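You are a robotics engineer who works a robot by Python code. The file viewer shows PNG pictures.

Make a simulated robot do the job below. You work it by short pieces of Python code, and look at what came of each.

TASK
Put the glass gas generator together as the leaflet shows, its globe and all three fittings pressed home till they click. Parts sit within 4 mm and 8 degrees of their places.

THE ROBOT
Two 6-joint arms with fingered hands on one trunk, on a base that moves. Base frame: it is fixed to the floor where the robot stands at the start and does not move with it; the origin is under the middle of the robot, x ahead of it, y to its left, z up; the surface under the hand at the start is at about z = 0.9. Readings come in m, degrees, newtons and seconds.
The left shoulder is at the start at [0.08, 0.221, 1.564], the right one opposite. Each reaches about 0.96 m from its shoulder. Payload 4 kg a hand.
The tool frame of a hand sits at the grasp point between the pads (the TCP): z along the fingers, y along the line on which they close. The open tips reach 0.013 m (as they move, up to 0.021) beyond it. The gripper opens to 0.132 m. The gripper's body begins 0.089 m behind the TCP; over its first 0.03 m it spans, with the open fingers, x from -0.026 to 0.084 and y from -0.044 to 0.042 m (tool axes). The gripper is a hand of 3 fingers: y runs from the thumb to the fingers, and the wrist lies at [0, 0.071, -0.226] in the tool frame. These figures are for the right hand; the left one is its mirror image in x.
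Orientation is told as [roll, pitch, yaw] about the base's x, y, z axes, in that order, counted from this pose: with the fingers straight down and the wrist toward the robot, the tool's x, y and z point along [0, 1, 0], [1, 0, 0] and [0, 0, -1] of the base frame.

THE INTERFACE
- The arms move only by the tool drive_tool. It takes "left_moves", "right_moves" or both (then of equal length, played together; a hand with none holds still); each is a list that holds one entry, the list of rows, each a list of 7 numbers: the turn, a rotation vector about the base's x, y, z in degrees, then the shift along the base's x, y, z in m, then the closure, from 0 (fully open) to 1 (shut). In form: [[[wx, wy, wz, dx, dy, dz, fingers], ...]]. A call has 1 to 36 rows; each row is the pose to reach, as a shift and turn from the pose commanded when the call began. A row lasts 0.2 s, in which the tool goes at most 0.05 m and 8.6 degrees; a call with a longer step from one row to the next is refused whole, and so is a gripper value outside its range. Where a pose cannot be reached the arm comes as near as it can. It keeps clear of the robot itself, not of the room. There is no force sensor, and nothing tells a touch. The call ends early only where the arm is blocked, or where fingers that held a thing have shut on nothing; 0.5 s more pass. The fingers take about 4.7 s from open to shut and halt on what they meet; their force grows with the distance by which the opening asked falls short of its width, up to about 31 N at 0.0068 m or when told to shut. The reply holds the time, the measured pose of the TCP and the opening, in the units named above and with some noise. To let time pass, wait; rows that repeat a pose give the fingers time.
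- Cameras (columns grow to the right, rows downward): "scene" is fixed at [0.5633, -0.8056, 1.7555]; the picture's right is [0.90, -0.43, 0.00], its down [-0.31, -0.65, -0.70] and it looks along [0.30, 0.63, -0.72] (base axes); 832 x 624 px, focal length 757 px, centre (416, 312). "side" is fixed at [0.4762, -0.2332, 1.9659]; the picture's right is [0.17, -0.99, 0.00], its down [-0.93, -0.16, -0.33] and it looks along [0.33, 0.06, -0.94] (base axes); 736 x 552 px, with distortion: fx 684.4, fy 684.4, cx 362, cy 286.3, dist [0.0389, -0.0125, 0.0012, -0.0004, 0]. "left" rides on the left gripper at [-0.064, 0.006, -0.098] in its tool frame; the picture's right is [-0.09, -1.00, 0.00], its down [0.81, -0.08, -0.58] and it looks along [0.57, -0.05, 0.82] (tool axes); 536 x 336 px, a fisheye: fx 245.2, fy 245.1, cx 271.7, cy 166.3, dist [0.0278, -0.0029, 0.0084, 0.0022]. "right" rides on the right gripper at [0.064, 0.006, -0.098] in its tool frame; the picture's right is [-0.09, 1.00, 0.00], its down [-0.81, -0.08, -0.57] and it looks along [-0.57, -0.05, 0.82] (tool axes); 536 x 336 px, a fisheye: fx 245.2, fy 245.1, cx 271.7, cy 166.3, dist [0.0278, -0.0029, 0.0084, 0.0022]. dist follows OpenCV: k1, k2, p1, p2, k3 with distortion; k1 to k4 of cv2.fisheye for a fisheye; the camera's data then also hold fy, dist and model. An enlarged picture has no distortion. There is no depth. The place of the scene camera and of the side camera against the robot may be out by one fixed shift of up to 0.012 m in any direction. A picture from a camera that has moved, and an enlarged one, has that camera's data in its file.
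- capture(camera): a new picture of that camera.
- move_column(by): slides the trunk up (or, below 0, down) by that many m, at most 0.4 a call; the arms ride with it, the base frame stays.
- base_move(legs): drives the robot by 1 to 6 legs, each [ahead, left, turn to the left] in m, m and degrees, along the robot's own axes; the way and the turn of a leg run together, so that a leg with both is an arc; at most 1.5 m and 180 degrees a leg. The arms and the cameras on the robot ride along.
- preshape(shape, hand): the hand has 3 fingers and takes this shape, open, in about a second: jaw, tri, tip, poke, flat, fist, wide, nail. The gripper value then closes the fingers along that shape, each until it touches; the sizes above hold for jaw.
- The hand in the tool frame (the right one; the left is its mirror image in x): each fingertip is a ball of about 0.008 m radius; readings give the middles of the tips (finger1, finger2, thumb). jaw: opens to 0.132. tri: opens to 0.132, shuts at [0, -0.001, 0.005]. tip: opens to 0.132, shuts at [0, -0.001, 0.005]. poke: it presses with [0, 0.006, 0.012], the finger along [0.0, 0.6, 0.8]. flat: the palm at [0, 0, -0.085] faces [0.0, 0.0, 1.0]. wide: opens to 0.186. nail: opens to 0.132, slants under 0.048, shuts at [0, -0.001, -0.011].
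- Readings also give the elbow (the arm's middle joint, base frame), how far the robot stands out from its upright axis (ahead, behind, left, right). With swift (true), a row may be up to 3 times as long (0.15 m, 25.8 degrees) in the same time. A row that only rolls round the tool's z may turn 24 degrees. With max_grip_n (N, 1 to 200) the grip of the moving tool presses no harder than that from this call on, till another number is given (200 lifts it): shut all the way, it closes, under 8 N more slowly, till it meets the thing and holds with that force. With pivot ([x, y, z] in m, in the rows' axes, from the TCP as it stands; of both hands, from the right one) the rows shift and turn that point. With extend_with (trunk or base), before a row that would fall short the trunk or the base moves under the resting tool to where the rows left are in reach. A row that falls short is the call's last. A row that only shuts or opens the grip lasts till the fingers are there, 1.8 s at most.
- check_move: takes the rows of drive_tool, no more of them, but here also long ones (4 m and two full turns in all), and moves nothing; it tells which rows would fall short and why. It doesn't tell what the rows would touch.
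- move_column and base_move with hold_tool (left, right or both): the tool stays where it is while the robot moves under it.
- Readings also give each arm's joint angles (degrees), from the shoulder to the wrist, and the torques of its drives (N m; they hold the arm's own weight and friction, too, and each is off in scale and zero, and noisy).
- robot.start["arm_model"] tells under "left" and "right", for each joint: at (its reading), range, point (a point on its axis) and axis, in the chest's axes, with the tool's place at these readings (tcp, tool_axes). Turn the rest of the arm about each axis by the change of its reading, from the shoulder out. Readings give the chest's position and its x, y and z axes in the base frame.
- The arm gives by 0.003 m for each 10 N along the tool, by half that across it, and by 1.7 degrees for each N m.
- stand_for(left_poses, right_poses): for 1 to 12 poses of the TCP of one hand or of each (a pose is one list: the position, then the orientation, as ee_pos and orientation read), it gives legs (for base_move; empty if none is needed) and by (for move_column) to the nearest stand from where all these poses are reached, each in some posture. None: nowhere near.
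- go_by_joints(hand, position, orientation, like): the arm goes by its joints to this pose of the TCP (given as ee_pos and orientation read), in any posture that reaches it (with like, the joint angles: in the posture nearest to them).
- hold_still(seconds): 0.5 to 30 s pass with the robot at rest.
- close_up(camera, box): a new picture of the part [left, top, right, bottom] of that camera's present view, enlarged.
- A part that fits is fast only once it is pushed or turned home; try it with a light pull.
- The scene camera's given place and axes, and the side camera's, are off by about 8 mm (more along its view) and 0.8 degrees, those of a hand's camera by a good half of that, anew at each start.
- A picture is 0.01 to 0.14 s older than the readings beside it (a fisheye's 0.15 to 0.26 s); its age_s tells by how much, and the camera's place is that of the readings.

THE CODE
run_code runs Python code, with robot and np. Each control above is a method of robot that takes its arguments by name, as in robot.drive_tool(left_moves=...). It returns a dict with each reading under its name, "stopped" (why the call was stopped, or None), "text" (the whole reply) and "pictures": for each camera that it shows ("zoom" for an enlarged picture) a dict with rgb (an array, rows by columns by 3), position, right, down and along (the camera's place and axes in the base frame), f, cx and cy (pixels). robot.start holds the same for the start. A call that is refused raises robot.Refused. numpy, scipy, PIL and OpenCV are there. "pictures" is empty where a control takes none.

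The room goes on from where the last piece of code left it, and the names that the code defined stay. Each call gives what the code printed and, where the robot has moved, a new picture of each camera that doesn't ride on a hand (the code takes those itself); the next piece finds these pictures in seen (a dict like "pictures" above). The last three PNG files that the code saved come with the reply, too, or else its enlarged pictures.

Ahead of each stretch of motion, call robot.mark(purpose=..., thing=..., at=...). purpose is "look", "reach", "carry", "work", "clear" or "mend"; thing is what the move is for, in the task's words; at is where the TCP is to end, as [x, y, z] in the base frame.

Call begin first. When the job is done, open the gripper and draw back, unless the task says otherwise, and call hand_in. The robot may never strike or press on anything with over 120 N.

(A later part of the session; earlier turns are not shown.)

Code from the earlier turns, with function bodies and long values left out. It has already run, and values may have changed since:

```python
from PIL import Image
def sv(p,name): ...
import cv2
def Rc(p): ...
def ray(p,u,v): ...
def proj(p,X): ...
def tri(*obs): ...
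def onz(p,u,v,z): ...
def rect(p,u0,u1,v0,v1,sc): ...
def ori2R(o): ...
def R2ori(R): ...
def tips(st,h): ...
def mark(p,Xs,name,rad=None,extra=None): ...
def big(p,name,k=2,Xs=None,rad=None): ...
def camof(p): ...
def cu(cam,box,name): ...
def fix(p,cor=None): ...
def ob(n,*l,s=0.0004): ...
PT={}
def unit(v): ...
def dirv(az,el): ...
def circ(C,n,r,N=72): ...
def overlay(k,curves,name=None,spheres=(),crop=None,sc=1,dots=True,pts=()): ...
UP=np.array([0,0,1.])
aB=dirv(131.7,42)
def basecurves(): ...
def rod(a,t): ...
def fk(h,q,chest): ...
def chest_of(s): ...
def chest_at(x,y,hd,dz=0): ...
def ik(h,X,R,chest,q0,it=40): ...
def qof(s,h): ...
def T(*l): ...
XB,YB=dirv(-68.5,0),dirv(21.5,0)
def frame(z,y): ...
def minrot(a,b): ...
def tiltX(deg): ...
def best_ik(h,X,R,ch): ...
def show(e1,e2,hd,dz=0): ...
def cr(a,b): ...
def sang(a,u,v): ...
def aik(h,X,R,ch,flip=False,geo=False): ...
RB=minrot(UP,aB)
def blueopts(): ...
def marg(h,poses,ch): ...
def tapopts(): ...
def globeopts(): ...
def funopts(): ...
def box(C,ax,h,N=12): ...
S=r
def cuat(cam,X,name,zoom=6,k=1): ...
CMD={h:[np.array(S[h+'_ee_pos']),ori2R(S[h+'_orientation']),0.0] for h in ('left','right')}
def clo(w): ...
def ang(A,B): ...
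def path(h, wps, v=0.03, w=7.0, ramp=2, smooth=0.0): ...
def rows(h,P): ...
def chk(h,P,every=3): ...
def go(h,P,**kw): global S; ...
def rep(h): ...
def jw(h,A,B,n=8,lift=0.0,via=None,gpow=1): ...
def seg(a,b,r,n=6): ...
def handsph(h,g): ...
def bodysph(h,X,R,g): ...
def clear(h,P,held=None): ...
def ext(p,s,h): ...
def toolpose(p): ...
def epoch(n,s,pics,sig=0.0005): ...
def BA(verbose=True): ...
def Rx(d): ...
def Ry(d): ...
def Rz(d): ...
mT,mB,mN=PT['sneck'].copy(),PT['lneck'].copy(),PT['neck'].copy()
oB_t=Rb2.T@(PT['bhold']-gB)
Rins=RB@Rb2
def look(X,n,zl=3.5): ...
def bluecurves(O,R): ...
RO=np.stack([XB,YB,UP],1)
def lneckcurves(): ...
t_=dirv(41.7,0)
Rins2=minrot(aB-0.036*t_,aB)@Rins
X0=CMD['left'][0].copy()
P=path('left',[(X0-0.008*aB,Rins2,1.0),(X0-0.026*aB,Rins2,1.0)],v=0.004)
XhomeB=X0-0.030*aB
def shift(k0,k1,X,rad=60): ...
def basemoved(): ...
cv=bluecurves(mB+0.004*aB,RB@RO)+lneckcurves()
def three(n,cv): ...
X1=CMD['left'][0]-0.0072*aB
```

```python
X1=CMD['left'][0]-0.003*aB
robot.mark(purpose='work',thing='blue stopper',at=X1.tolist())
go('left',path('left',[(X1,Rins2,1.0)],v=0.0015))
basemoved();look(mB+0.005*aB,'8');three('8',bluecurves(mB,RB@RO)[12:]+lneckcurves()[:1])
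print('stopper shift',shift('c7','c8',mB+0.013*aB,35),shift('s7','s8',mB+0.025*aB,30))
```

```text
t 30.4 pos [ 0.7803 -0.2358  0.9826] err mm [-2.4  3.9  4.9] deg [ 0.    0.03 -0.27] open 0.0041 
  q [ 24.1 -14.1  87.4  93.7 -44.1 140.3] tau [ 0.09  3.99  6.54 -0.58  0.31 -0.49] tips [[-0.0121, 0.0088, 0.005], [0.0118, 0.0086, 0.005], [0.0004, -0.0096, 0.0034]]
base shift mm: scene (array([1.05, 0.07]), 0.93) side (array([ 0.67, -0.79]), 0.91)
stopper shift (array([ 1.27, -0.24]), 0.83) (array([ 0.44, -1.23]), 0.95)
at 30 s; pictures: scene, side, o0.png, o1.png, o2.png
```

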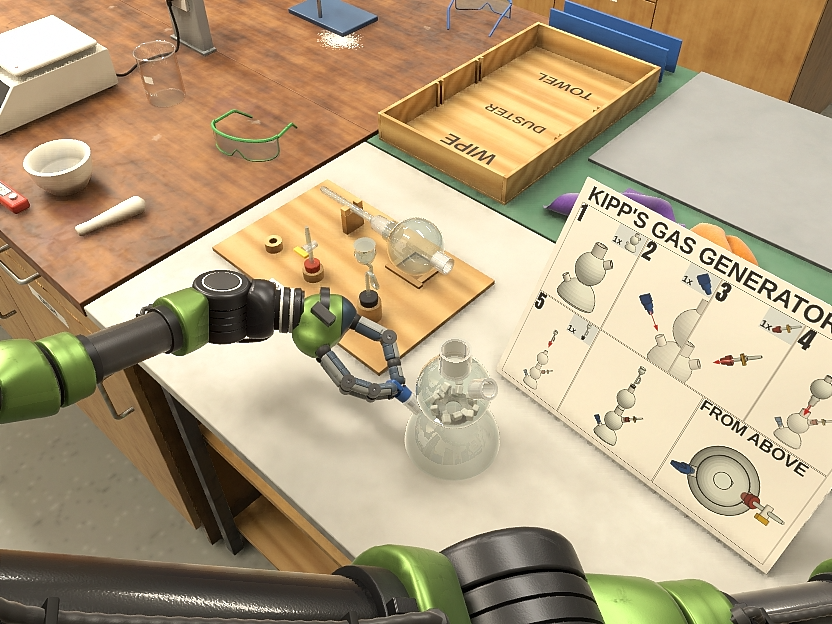

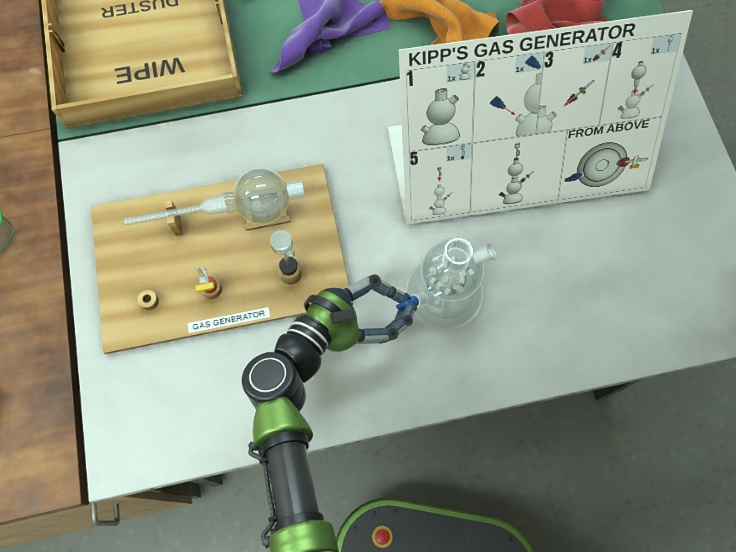

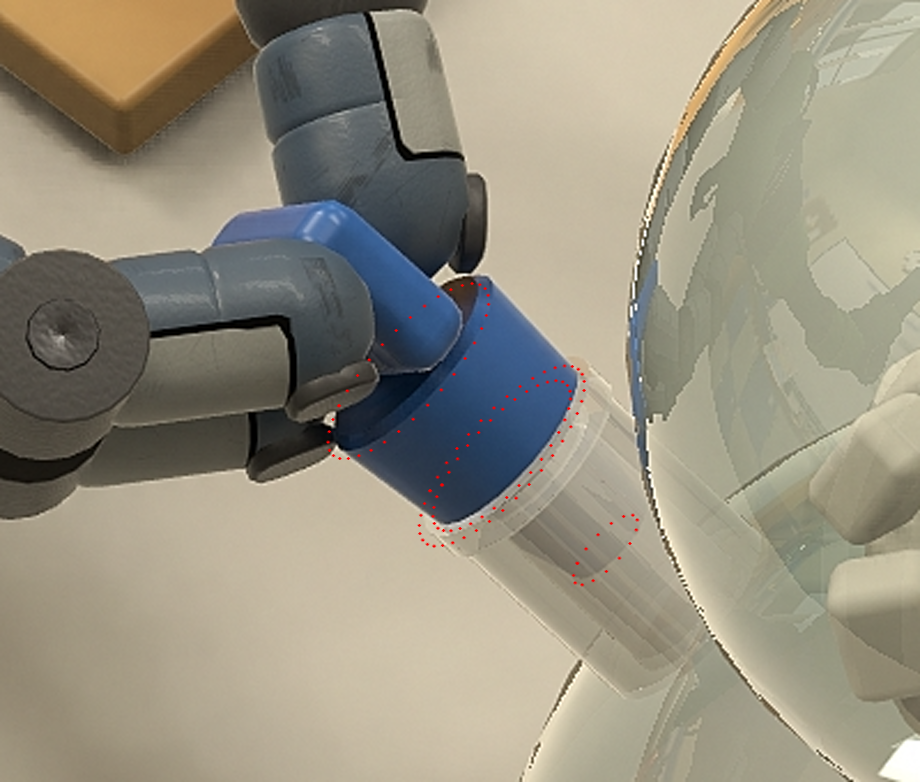

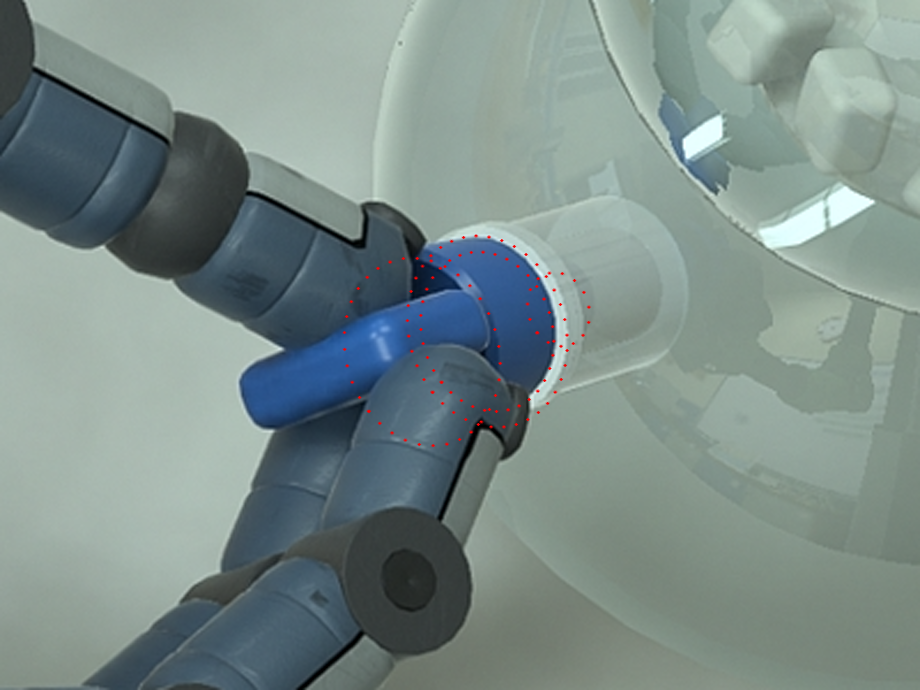

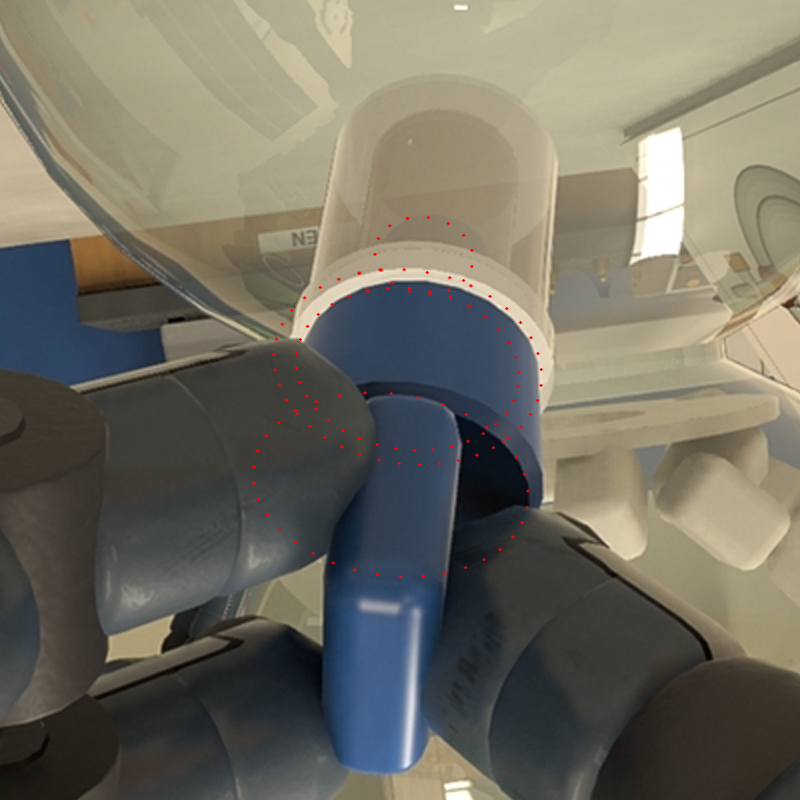

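```python
XnB=XhomeB-0.0007*aB+np.array([0.0011,-0.0003,0])
X1=XnB+0.0022*aB
robot.mark(purpose='work',thing='blue stopper',at=X1.tolist())
go('left',path('left',[(X1,Rins2,1.0)],v=0.002))
basemoved();look(mB+0.005*aB,'9');three('9',[])
print('stopper shift',shift('c8','c9',mB+0.013*aB,35),shift('s8','s9',mB+0.025*aB,30))
```

```text
t 31.6 pos [ 0.78   -0.2358  0.9828] err mm [-0.  -0.1 -0. ] deg [ 0.05  0.16 -0.25] open 0.0037 
  q [ 24.5 -14.5  88.   93.3 -44.3 140.7] tau [ 1.6   4.59 10.64  0.38 -0.33  0.12] tips [[-0.0121, 0.0088, 0.005], [0.0118, 0.0086, 0.005], [0.0004, -0.0096, 0.0034]]
base shift mm: scene (array([1.08, 0.07]), 0.93) side (array([ 0.69, -0.81]), 0.91)
stopper shift (array([ 0.02, -0.12]), 0.88) (array([-0.02, -0.05]), 0.92)
at 32 s; pictures: scene, side, o0.png, o1.png, o2.png
```

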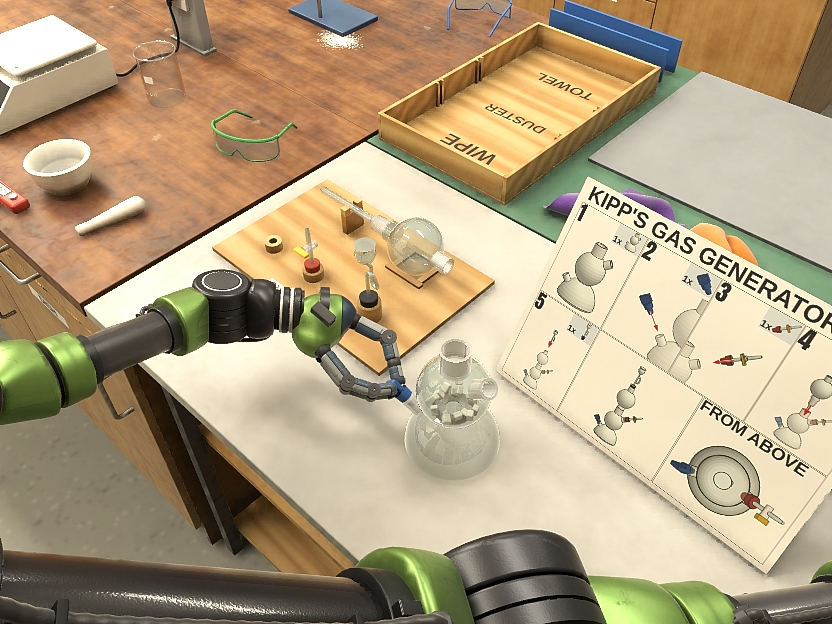

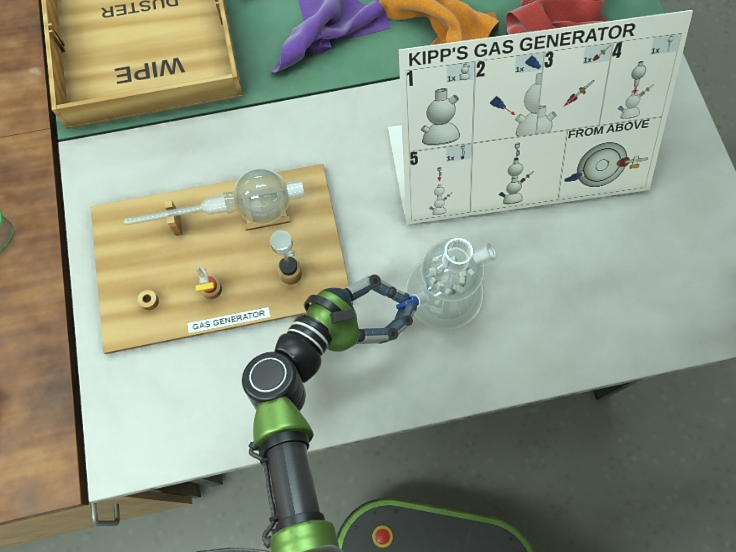

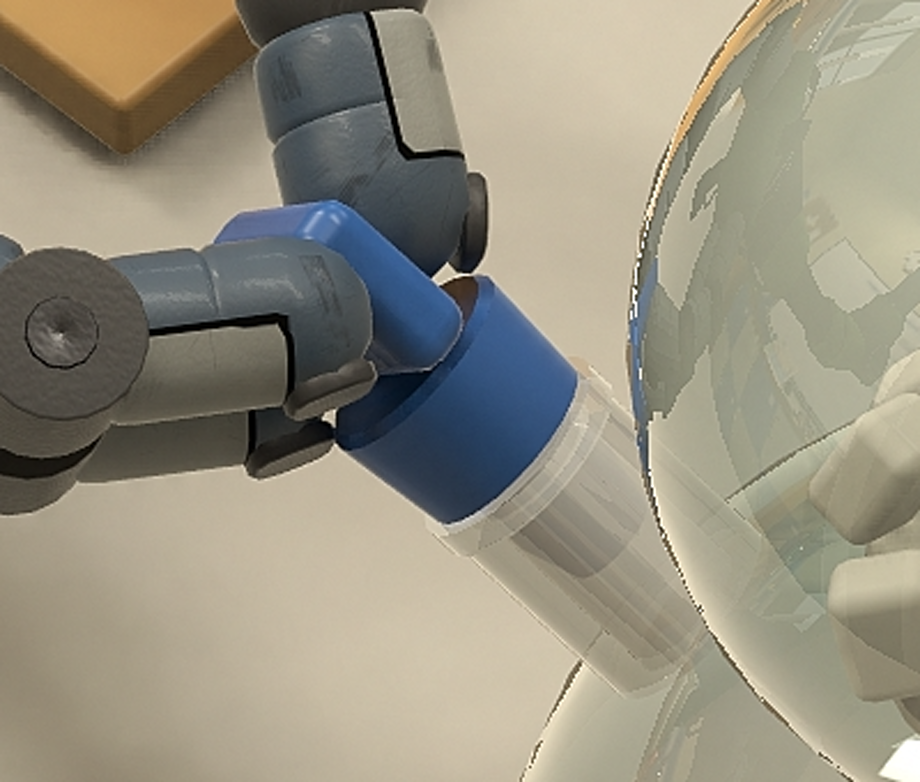

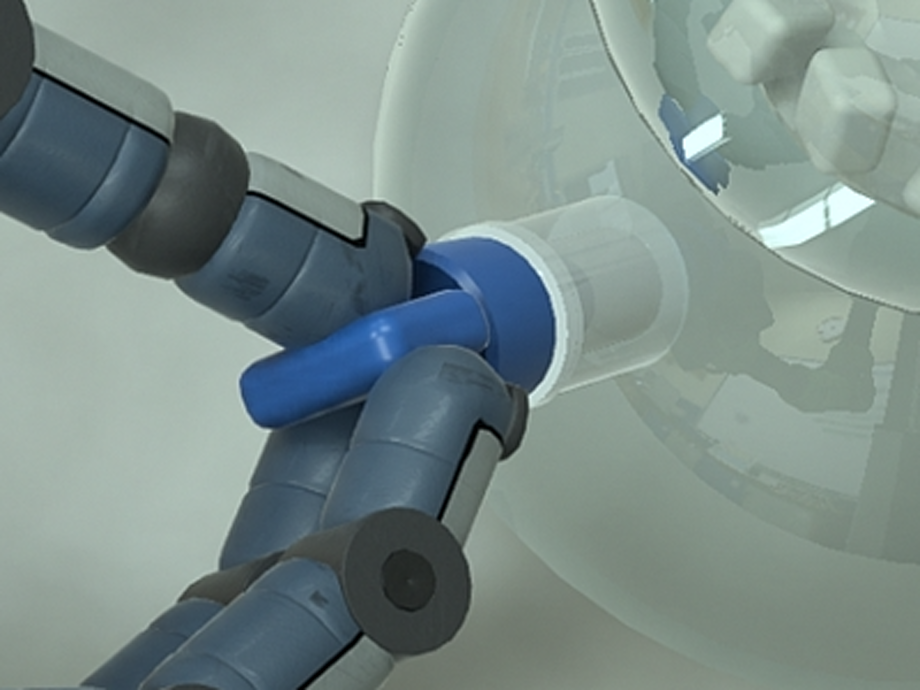

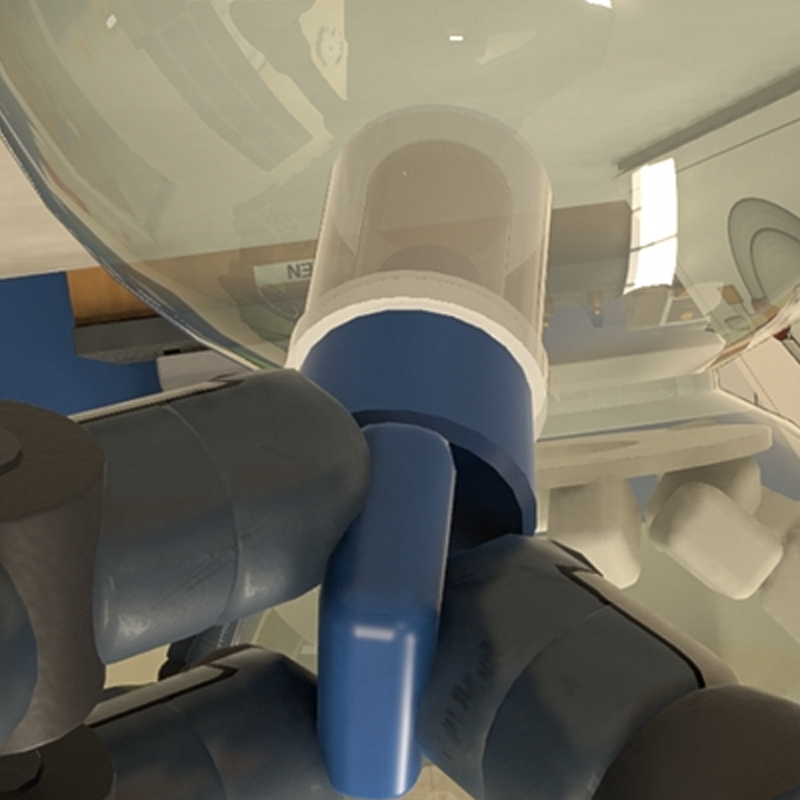

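```python
X9=CMD['left'][0].copy()
X1=X9+0.0025*aB
robot.mark(purpose='work',thing='blue stopper',at=X1.tolist())
go('left',path('left',[(X1,Rins2,1.0)],v=0.0015))
basemoved();look(mB+0.005*aB,'10');three('10',[])
print('stopper shift',shift('c8','c10',mB+0.013*aB,35),shift('s8','s10',mB+0.025*aB,30))
```

```text
t 32.8 pos [ 0.7799 -0.233   0.9826] err mm [ 1.1  1.3 -1.9] deg [ 0.23  0.24 -0.01] open 0.0033 
  q [ 24.9 -14.5  88.3  92.7 -44.7 141.1] tau [ 0.57  6.83 13.4   1.09 -0.7   0.49] tips [[-0.0121, 0.0088, 0.005], [0.0118, 0.0086, 0.005], [-0.0005, -0.0107, 0.0037]]
base shift mm: scene (array([-1.42, -1.39]), 0.82) side (array([-2.15,  0.14]), 0.86)
stopper shift (array([-1.91, -2.59]), 0.79) (array([-2.84, -0.45]), 0.89)
at 33 s; pictures: scene, side, o0.png, o1.png, o2.png
```

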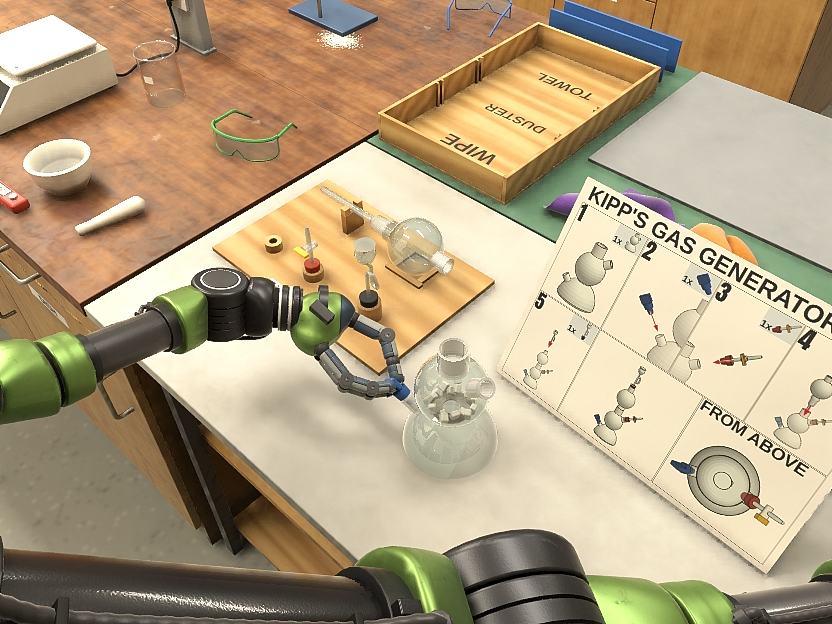

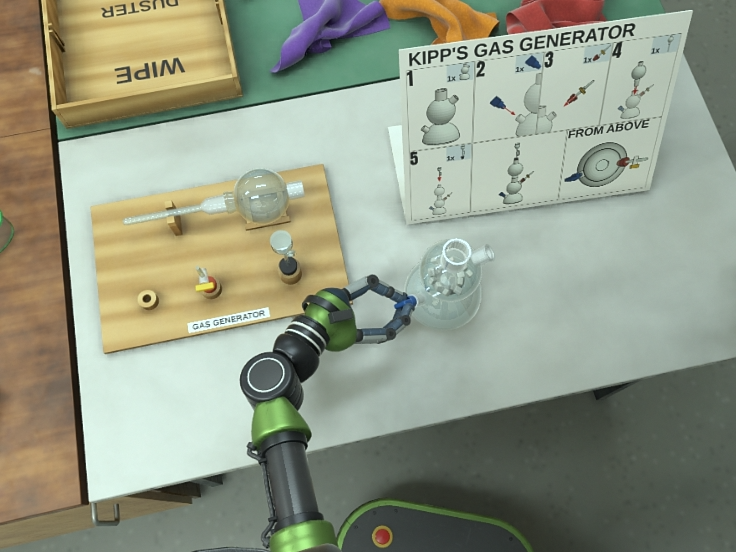

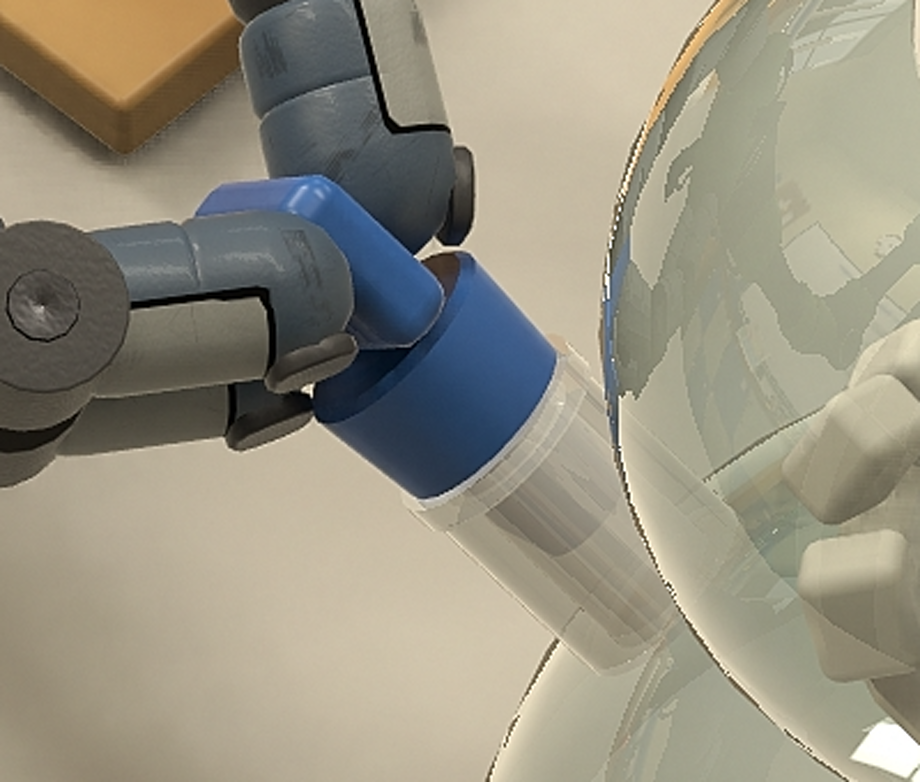

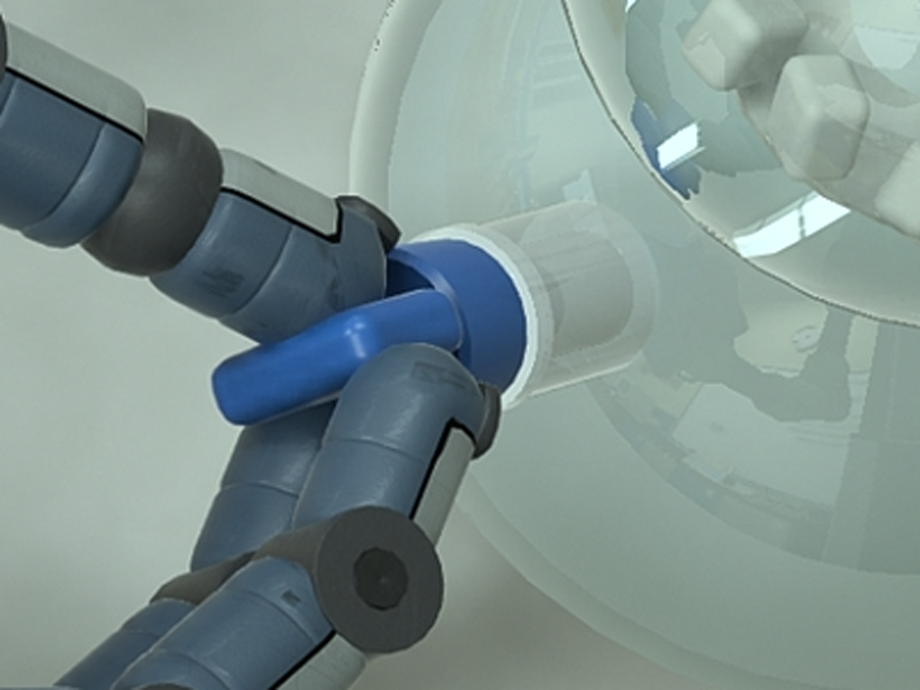

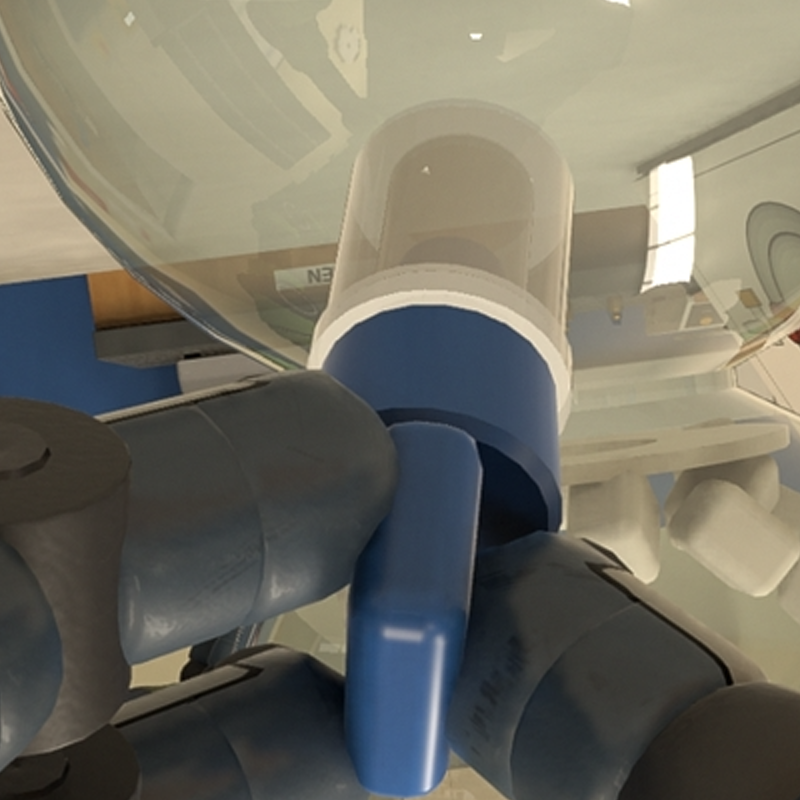

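```python
X3,R3=toolpose('l3')
for n,a,b in [('k1',('c3',243,258),('s3',337,398)),('k2',('c3',320,352),('s3',416,391)),('t1',('c3',518,80),('s3',257,37)),('t2',('c3',488,205),('s3',312,145)),('k0',('c3',210,60),('s3',172,288))]:
    X,e=T(a,b);print(n,(X-X3)@R3,e)
def handsph(h,g):
    s=g/0.78;f=lambda a,b:np.array(a)*(1-s)+np.array(b)*s;L=[]
    for x in (0.012,-0.012):
        p=[f((x,0.074,0.005),(x,0.0227,0.006)),f((x,0.071,-0.018),(x,0.043,-0.004)),f((x,0.059,-0.05),(x,0.060,-0.036)),f((x,0.035,-0.10),(x,0.04,-0.09))]
        L+=seg(p[0],p[1],0.009,4)+seg(p[1],p[2],0.010,5)+seg(p[2],p[3],0.011,5)
    p=[f((0,-0.075,0.004),(0,-0.0236,0.004)),f((0,-0.058,-0.049),(0,-0.052,-0.04)),np.array((0,-0.02,-0.09))]
    L+=seg(p[0],p[1],0.0095,7)+seg(p[1],p[2],0.012,5)
    L+=[(0,0,-0.125,0.042),(0,0.025,-0.11,0.03),(0,-0.02,-0.11,0.03),(0.072,0.006,-0.108,0.02),(0.05,0.006,-0.115,0.015),(-0.045,0.006,-0.115,0.018),(0,0.025,-0.17,0.045),(0,0.0707,-0.2256,0.065)]
    L=np.array(L)
    if h=='left':L[:,0]*=-1
    return L
def chain(h,*parts):
    sv_=list(CMD[h]);P=[]
    try:
        for f in parts:
            P+=f(tuple(CMD[h]));CMD[h]=list(P[-1])
    finally: CMD[h]=sv_
    return P
Rt=frame(-UP,-XB)@Rx(-2.5)
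rt=PT['redtop']*0.7+0.3*np.r_[PT['taptip'][:2],PT['redtop'][2]]
preT=np.r_[rt[:2],0.995]+0.002*XB
Xr=CMD['left'][0]+np.array([0.0005,0.0005,-0.0016])
w0=clo(0.026);back=(Xr-0.04*Rins2[:,2]+0.01*UP,Rins2,clo(0.03))
Pa=[(Xr,Rins2,1.0),(Xr,Rins2,w0)]
Pb=chain('left',lambda c:Pa,lambda c:path('left',[back]+jw('left',back,(preT+0.03*UP,Rt,clo(0.05)),via=-0.07*YB+0.05*UP)+[(preT,Rt,clo(0.05))]))
chk('left',Pb);clear('left',Pb[:-3]);clear('left',Pb)
cv=[circ(rt,UP,0.013,40),circ(rt-0.013*UP,UP,0.0118,40),circ(rt-0.013*UP,UP,0.017,40)]
Image.fromarray(np.hstack([overlay('c_t1',cv,crop=[450,380,650,580],sc=3),overlay('l3',cv,crop=[300,700,600,1000],sc=2)])).save('o1.png')
```

```text
k1 [ 0.0219  0.0484 -0.0437] [0.0001, 0.0001]
k2 [ 0.0206  0.0387 -0.0111] [0.0001, 0.0001]
t1 [ 0.0105 -0.0501 -0.0443] [0.0002, 0.0002]
t2 [ 0.001  -0.0328 -0.0148] [0.0003, 0.0003]
k0 [ 0.0153  0.0309 -0.0903] [0.0012, 0.0012]
22 rows
0 [ 0.7793 -0.2338  0.9829] [  66.   13. -156.] 1.0 [ 24. -14.  87.  94. -44. 140.]
3 [ 0.7665 -0.2122  1.0006] [  66.   13. -156.] 0.78 [ 30. -15.  92.  89. -49. 144.]
6 [ 0.732  -0.1745  1.0355] [  53.   20. -170.] 0.75 [ 39. -16. 103.  77. -67. 143.]
9 [ 0.7109 -0.1361  1.0571] [ 35.  23. 171.] 0.72 [ 43. -12. 110.  70. -82. 135.]
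12 [ 0.7064 -0.0883  1.0662] [ 19.  20. 151.] 0.7 [ 44.  -6. 112.  63. -95. 124.]
15 [ 0.7223 -0.0283  1.0602] [  6.  12. 132.] 0.66 [  43.    2.  106.   55. -106.  110.]
18 [0.7627 0.0446 1.0357] [  1.   1. 116.] 0.63 [  41.   14.   91.   43. -110.   90.]
21 [0.7792 0.0689 0.995 ] [  0.  -2. 112.] 0.62 [  40.   18.   79.   37. -106.   80.]
every row is in reach
left fingertips at the last pose, as now bent (base frame): [[0.786, 0.082, 0.991], [0.764, 0.072, 0.991], [0.783, 0.059, 0.991]]
{'tap': (0.013, 18), 'funnel': (0.039, 18), 'globe': (0.118, 18), 'base': (0.012, 0), 'leaflet': (0.153, 1), 'arm': (0.3, 7), 'table': (0.03, 0)}
{'tap': (0.009, 21), 'funnel': (0.039, 19), 'globe': (0.088, 21), 'base': (0.012, 0), 'leaflet': (0.153, 1), 'arm': (0.3, 7), 'table': (0.03, 0)}
at 33 s; pictures: scene, side, o1.png
```

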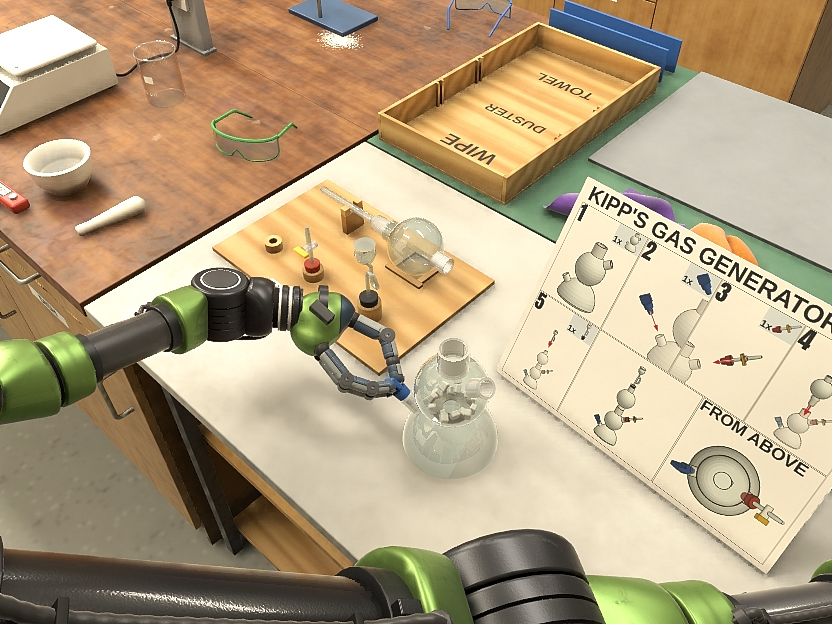

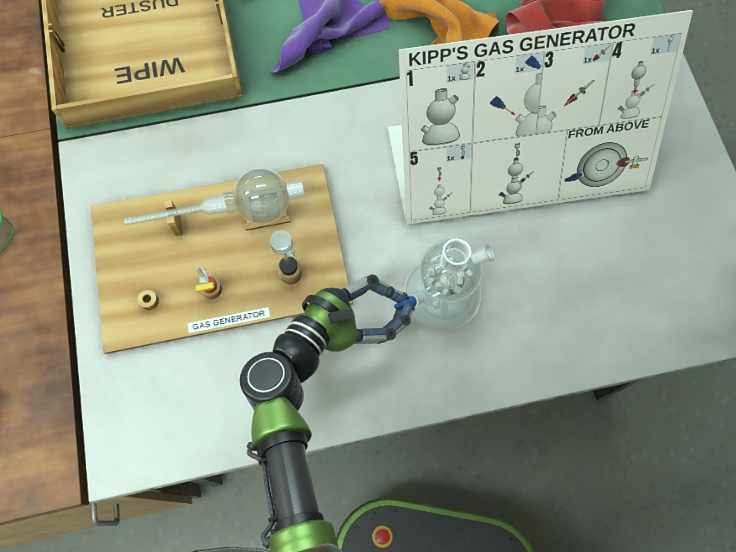

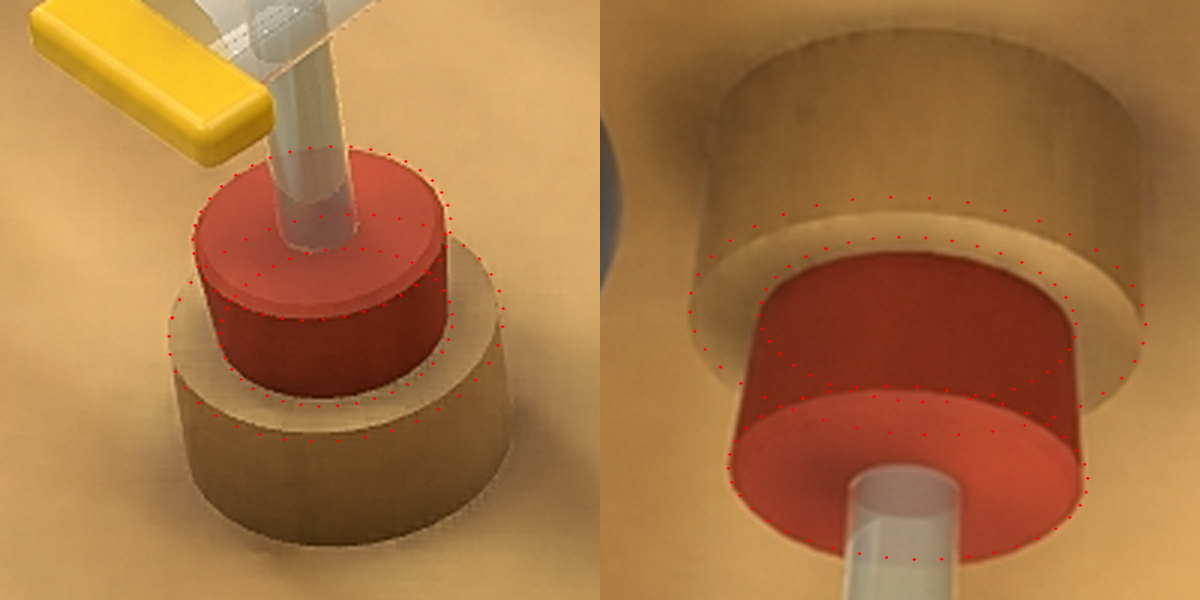

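```python
def handsph(h,g):
    s=g/0.78;f=lambda a,b:np.array(a)*(1-s)+np.array(b)*s;L=[]
    for x in (0.012,-0.012):
        p=[f((x,0.074,0.005),(x,0.0227,0.006)),f((x,0.071,-0.018),(x,0.0387,-0.011)),f((x,0.059,-0.05),(x,0.0484,-0.0437)),np.array((x,0.03,-0.092))]
        L+=seg(p[0],p[1],0.009,4)+seg(p[1],p[2],0.010,5)+seg(p[2],p[3],0.011,5)
    p=[f((0,-0.075,0.004),(0,-0.0236,0.004)),f((0,-0.058,-0.049),(0,-0.05,-0.044)),np.array((0,-0.02,-0.09))]
    L+=seg(p[0],p[1],0.0095,7)+seg(p[1],p[2],0.012,5)
    L+=[(0,0,-0.127,0.042),(0,0.025,-0.115,0.03),(0,-0.02,-0.115,0.03),(0.072,0.006,-0.108,0.02),(0.05,0.006,-0.115,0.015),(-0.045,0.006,-0.115,0.018),(0,0.025,-0.17,0.045),(0,0.0707,-0.2256,0.065)]
    L=np.array(L)
    if h=='left':L[:,0]*=-1
    return L
Pb=chain('left',lambda c:Pa,lambda c:path('left',[back]+jw('left',back,(preT+0.05*UP,Rt,clo(0.052)),via=-0.055*YB+0.05*UP)+[(preT,Rt,clo(0.052))]))
clear('left',Pb[:-2]);print(robot.check_move(left_moves=[rows('left',Pb)])['text'])
print(max(abs(aik('left',p[0],p[1],chest_of(S))[4]) for p in Pb))
if 'every row' in robot.check_move(left_moves=[rows('left',Pb)])['text']:
    robot.mark(purpose='clear',thing='blue stopper',at=back[0].tolist())
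    go('left',Pb[:2])
    robot.mark(purpose='reach',thing='red tap',at=[rt[0],rt[1],0.941])
    go('left',Pb[2:])
    look(rt+0.03*UP,'11',3);S11=S
    Xc,Rc_=toolpose('l11');tl=Xc+np.array(S['left_fingertips'])@Rc_.T;print(Xc)
    cv=[circ(rt,UP,0.013,40),circ(rt-0.012*UP,UP,0.017,40),circ(PT['taptip'],UP,0.0028,12)]
    for i,k in enumerate('csl'): overlay(k+'11',cv,'o%d'%i,pts=tl)
```

```text
{'tap': (0.019, 20), 'funnel': (0.043, 17), 'globe': (0.1, 20), 'base': (0.012, 0), 'leaflet': (0.153, 1), 'arm': (0.3, 4), 'table': (0.03, 0)}
every row is in reach
left fingertips at the last pose, as now bent (base frame): [[0.786, 0.082, 0.991], [0.764, 0.072, 0.991], [0.783, 0.059, 0.991]]
112.12421066931006
t 34.2 pos [ 0.7795 -0.2338  0.9825] err mm [ 0.2  0.  -0.4] deg [ 0.09  0.07 -0.15] open 0.0253 
  q [ 25.2 -14.4  87.8  93.1 -45.  140.7] tau [ 0.07  4.67  9.99  0.55 -0.46  0.15] tips [[-0.0119, 0.0207, 0.0051], [0.0123, 0.0205, 0.0048], [-0.0002, -0.0223, 0.004]]
t 39.7 pos [0.7803 0.0676 0.9952] err mm [ 1.1 -1.3  0.2] deg [ 0.   0.  -0.1] open 0.0508 
  q [  40.2   17.2   80.5   37.2 -106.8   80.1] tau [ 0.03 14.61 11.19  0.31 -0.27  0.06] tips [[-0.012, 0.0326, 0.0059], [0.0116, 0.0335, 0.0058], [0.0001, -0.0347, 0.0044]]
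[0.7779 0.0671 0.9945]
at 40 s; pictures: scene, side, o0.png, o1.png, o2.png
```

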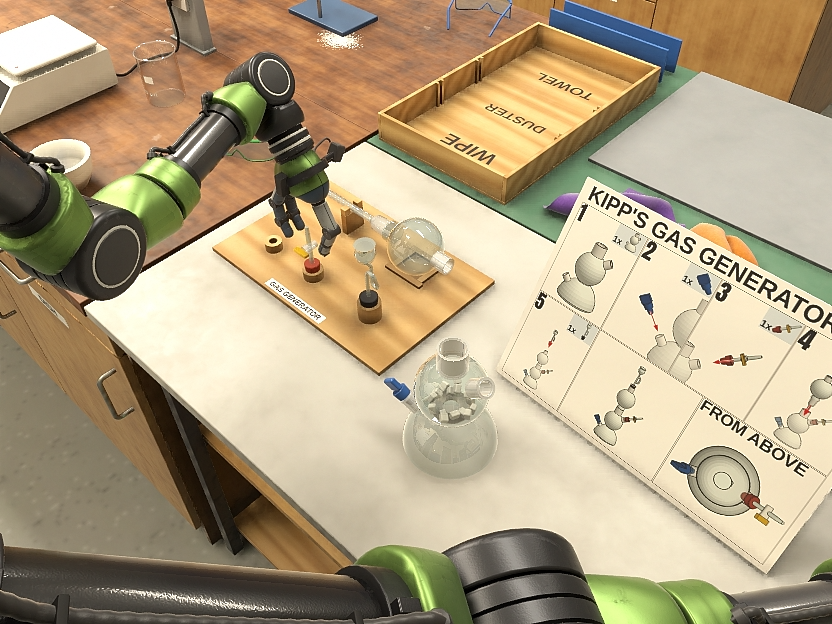

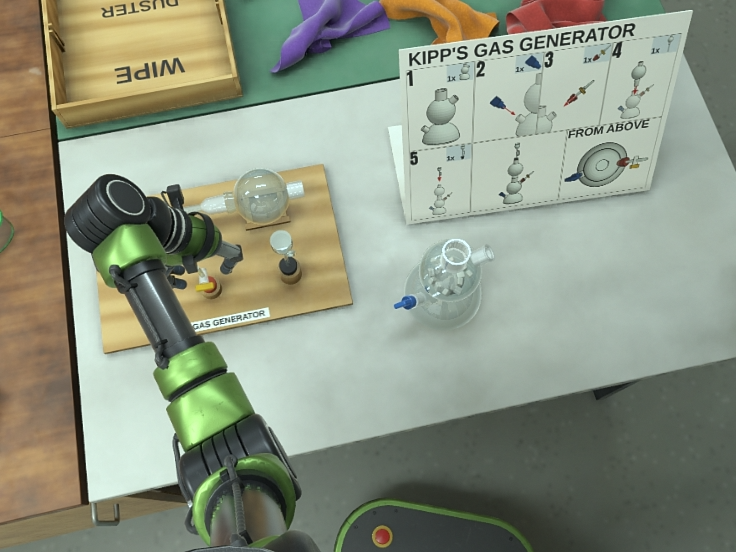

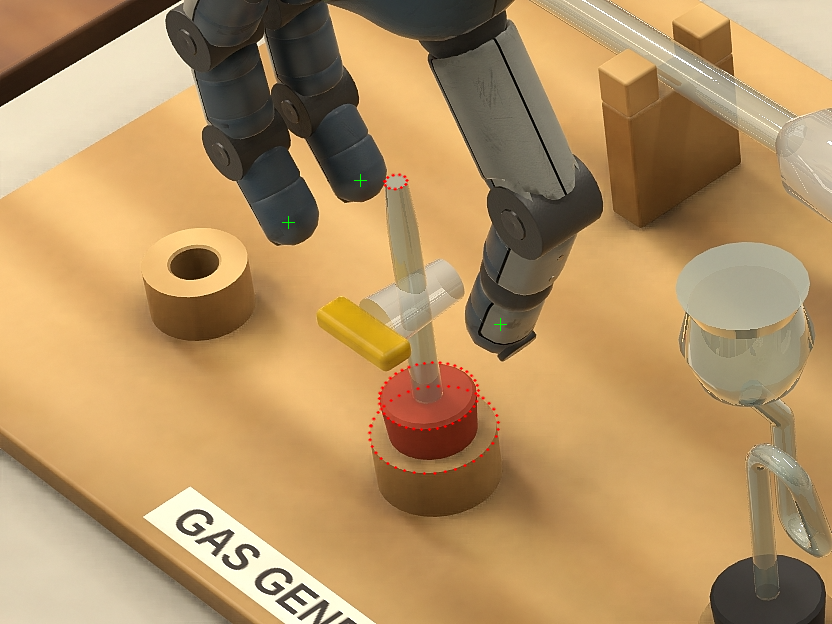

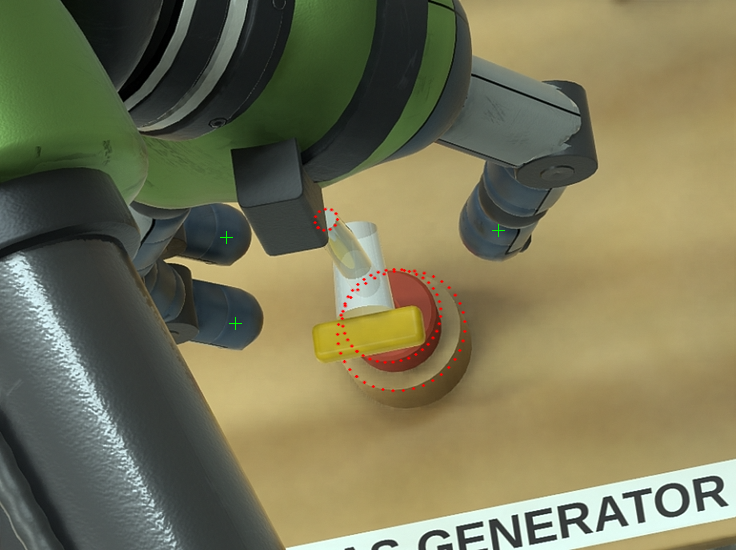

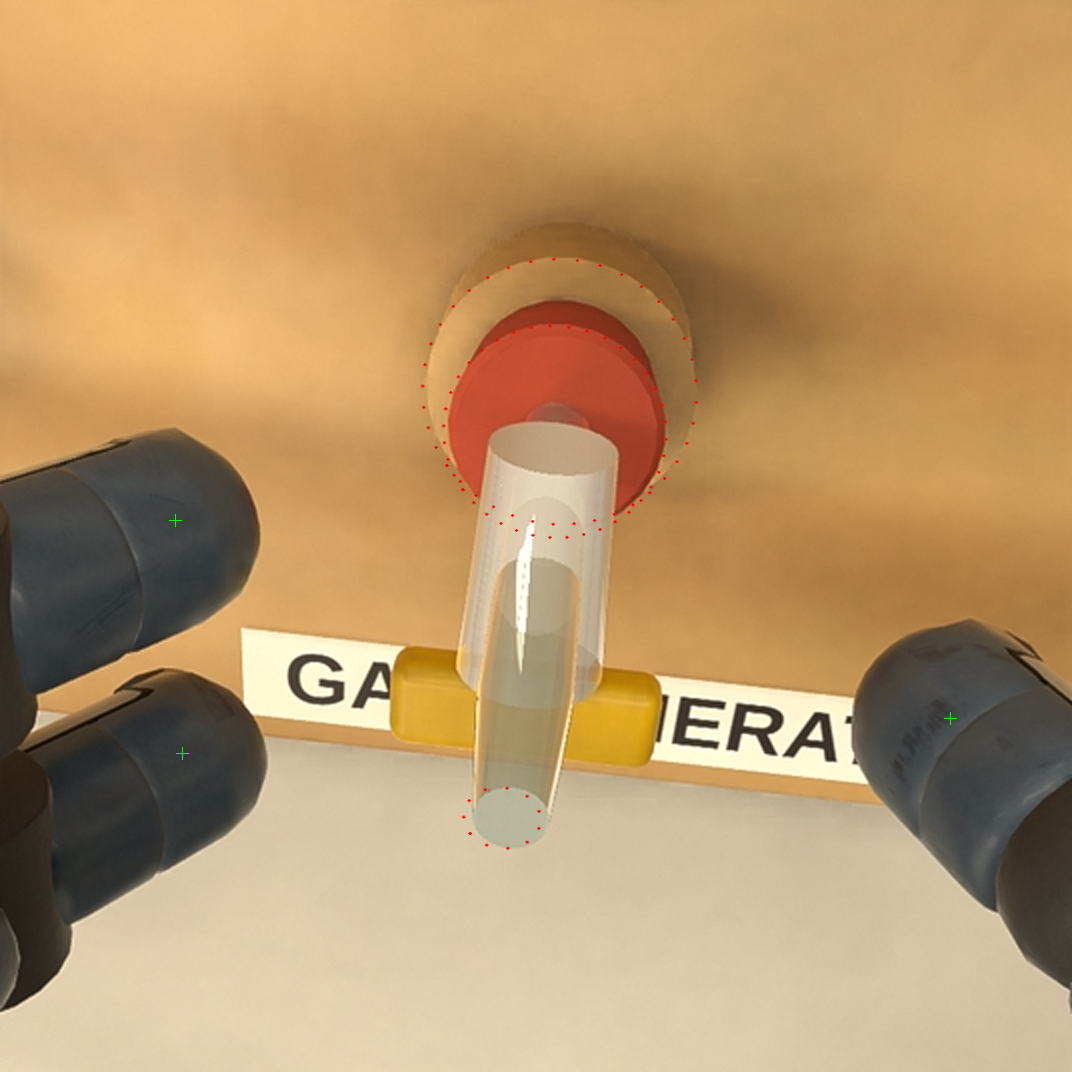

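```python
epoch('d',S11,['l11'])
ob('d0',('c11',357,172),('s11',222,236),('l11',163,528),s=0.0005);ob('d1',('c11',289,214),('s11',232,319),('l11',180,757),s=0.0005);ob('d2',('c11',497,318),('s11',491,228),('l11',949,719),s=0.0005)
ob('taptip',('l11',511,818));ob('redtop',('l11',556,429));ob('lab1',('l11',242,628))
BA(['d0','d1','d2','taptip','redtop','neck','globe','funtop'])
mid=(PT['d0']+PT['d1'])/4+PT['d2']/2;print(mid,mid-CMD['left'][0])
rt=np.r_[(PT['redtop'][:2]+PT['taptip'][:2])/2,PT['redtop'][2]]
Rt2=frame(-UP,-XB)@Rx(-3.3)
gT=CMD['left'][0]+(rt+0.002*XB-0.004*UP)-mid;print(gT)
robot.mark(purpose='reach',thing='red tap',at=gT.tolist())
P=path('left',[(gT+0.02*UP,Rt2,clo(0.05)),(gT,Rt2,clo(0.04))],v=0.01)
go('left',P)
look(rt+0.01*UP,'12',3)
Xc,Rc_=toolpose('l12');tl=Xc+np.array(S['left_fingertips'])@Rc_.T;print(Xc)
cv=[circ(rt,UP,0.013,40),circ(rt-0.012*UP,UP,0.017,40)]
for i,k in enumerate('csl'): overlay(k+'12',cv,'o%d'%i,pts=tl)
```

```text
scene [-7.7165  6.0419  6.1576] [-0.3254 -0.5003  0.6481]
side [-3.4611  7.5016 -0.7977] [-0.4738 -0.0883  0.5491]
left [-0.1638 -1.4836  3.9212] [ 0.0065  0.1363 -0.1243]
right [-2.5366  1.2558  1.4044] [-0.0582 -0.1414 -0.0724]
l [ 0.   0.6 -0.7] [0.05 0.   0.05]
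r [-0.6 -0.5 -0.4] [-0.   -0.01  0.02]
a [ 0.2 -0.4  0. ] [-0.07 -0.02  0.01]
b [-0.1 -0.  -0.4] [ 0.02 -0.    0.01]
d [0.1 0.4 0.6] [ 0.01  0.01 -0.03]
d0 [0.7769 0.1026 0.9911] [('c11', 0.5), ('s11', 0.3), ('l11', 0.6)]
d1 [0.7552 0.0946 0.9911] [('c11', 0.6), ('s11', 0.3), ('l11', 0.2)]
d2 [0.7903 0.0356 0.9892] [('c11', 0.2), ('s11', 0.5), ('l11', 0.2)]
funtop [ 0.8255 -0.0498  1.0526] [('c_t2', 0.1), ('s_t3', 0.1)]
globe [0.9345 0.0155 0.9558] [('c_t2', 0.1), ('s_t3', 0.1)]
neck [ 0.8342 -0.3017  1.0865] [('c_b1', 0.0), ('s_b1', 0.0)]
redtop [0.7787 0.0708 0.9385] [('c_t1', 0.2), ('s_t2', 1.1), ('l3', 0.5), ('l11', 0.5)]
taptip [0.7786 0.071  1.0117] [('c_t1', 0.3), ('s_t2', 0.4), ('l11', 0.2)]
cost 37.549936353899945
[0.7782 0.0671 0.9901] [-0.001  -0.0018 -0.0049]
[0.7804 0.0708 0.9393]
t 41.6 pos [0.7805 0.0699 0.9392] err mm [ 0.1 -0.9 -0.1] deg [-0.04  0.09 -0.19] open 0.0386 
  q [ 40.1  17.9  70.4  35.2 -99.2  74.4] tau [-0.61 16.78 10.89  0.28 -0.18  0.  ] tips [[-0.012, 0.0276, 0.0053], [0.0117, 0.0273, 0.0064], [-0.0003, -0.0292, 0.0047]]
[0.7787 0.0695 0.9401]
at 42 s; pictures: scene, side, o0.png, o1.png, o2.png
```

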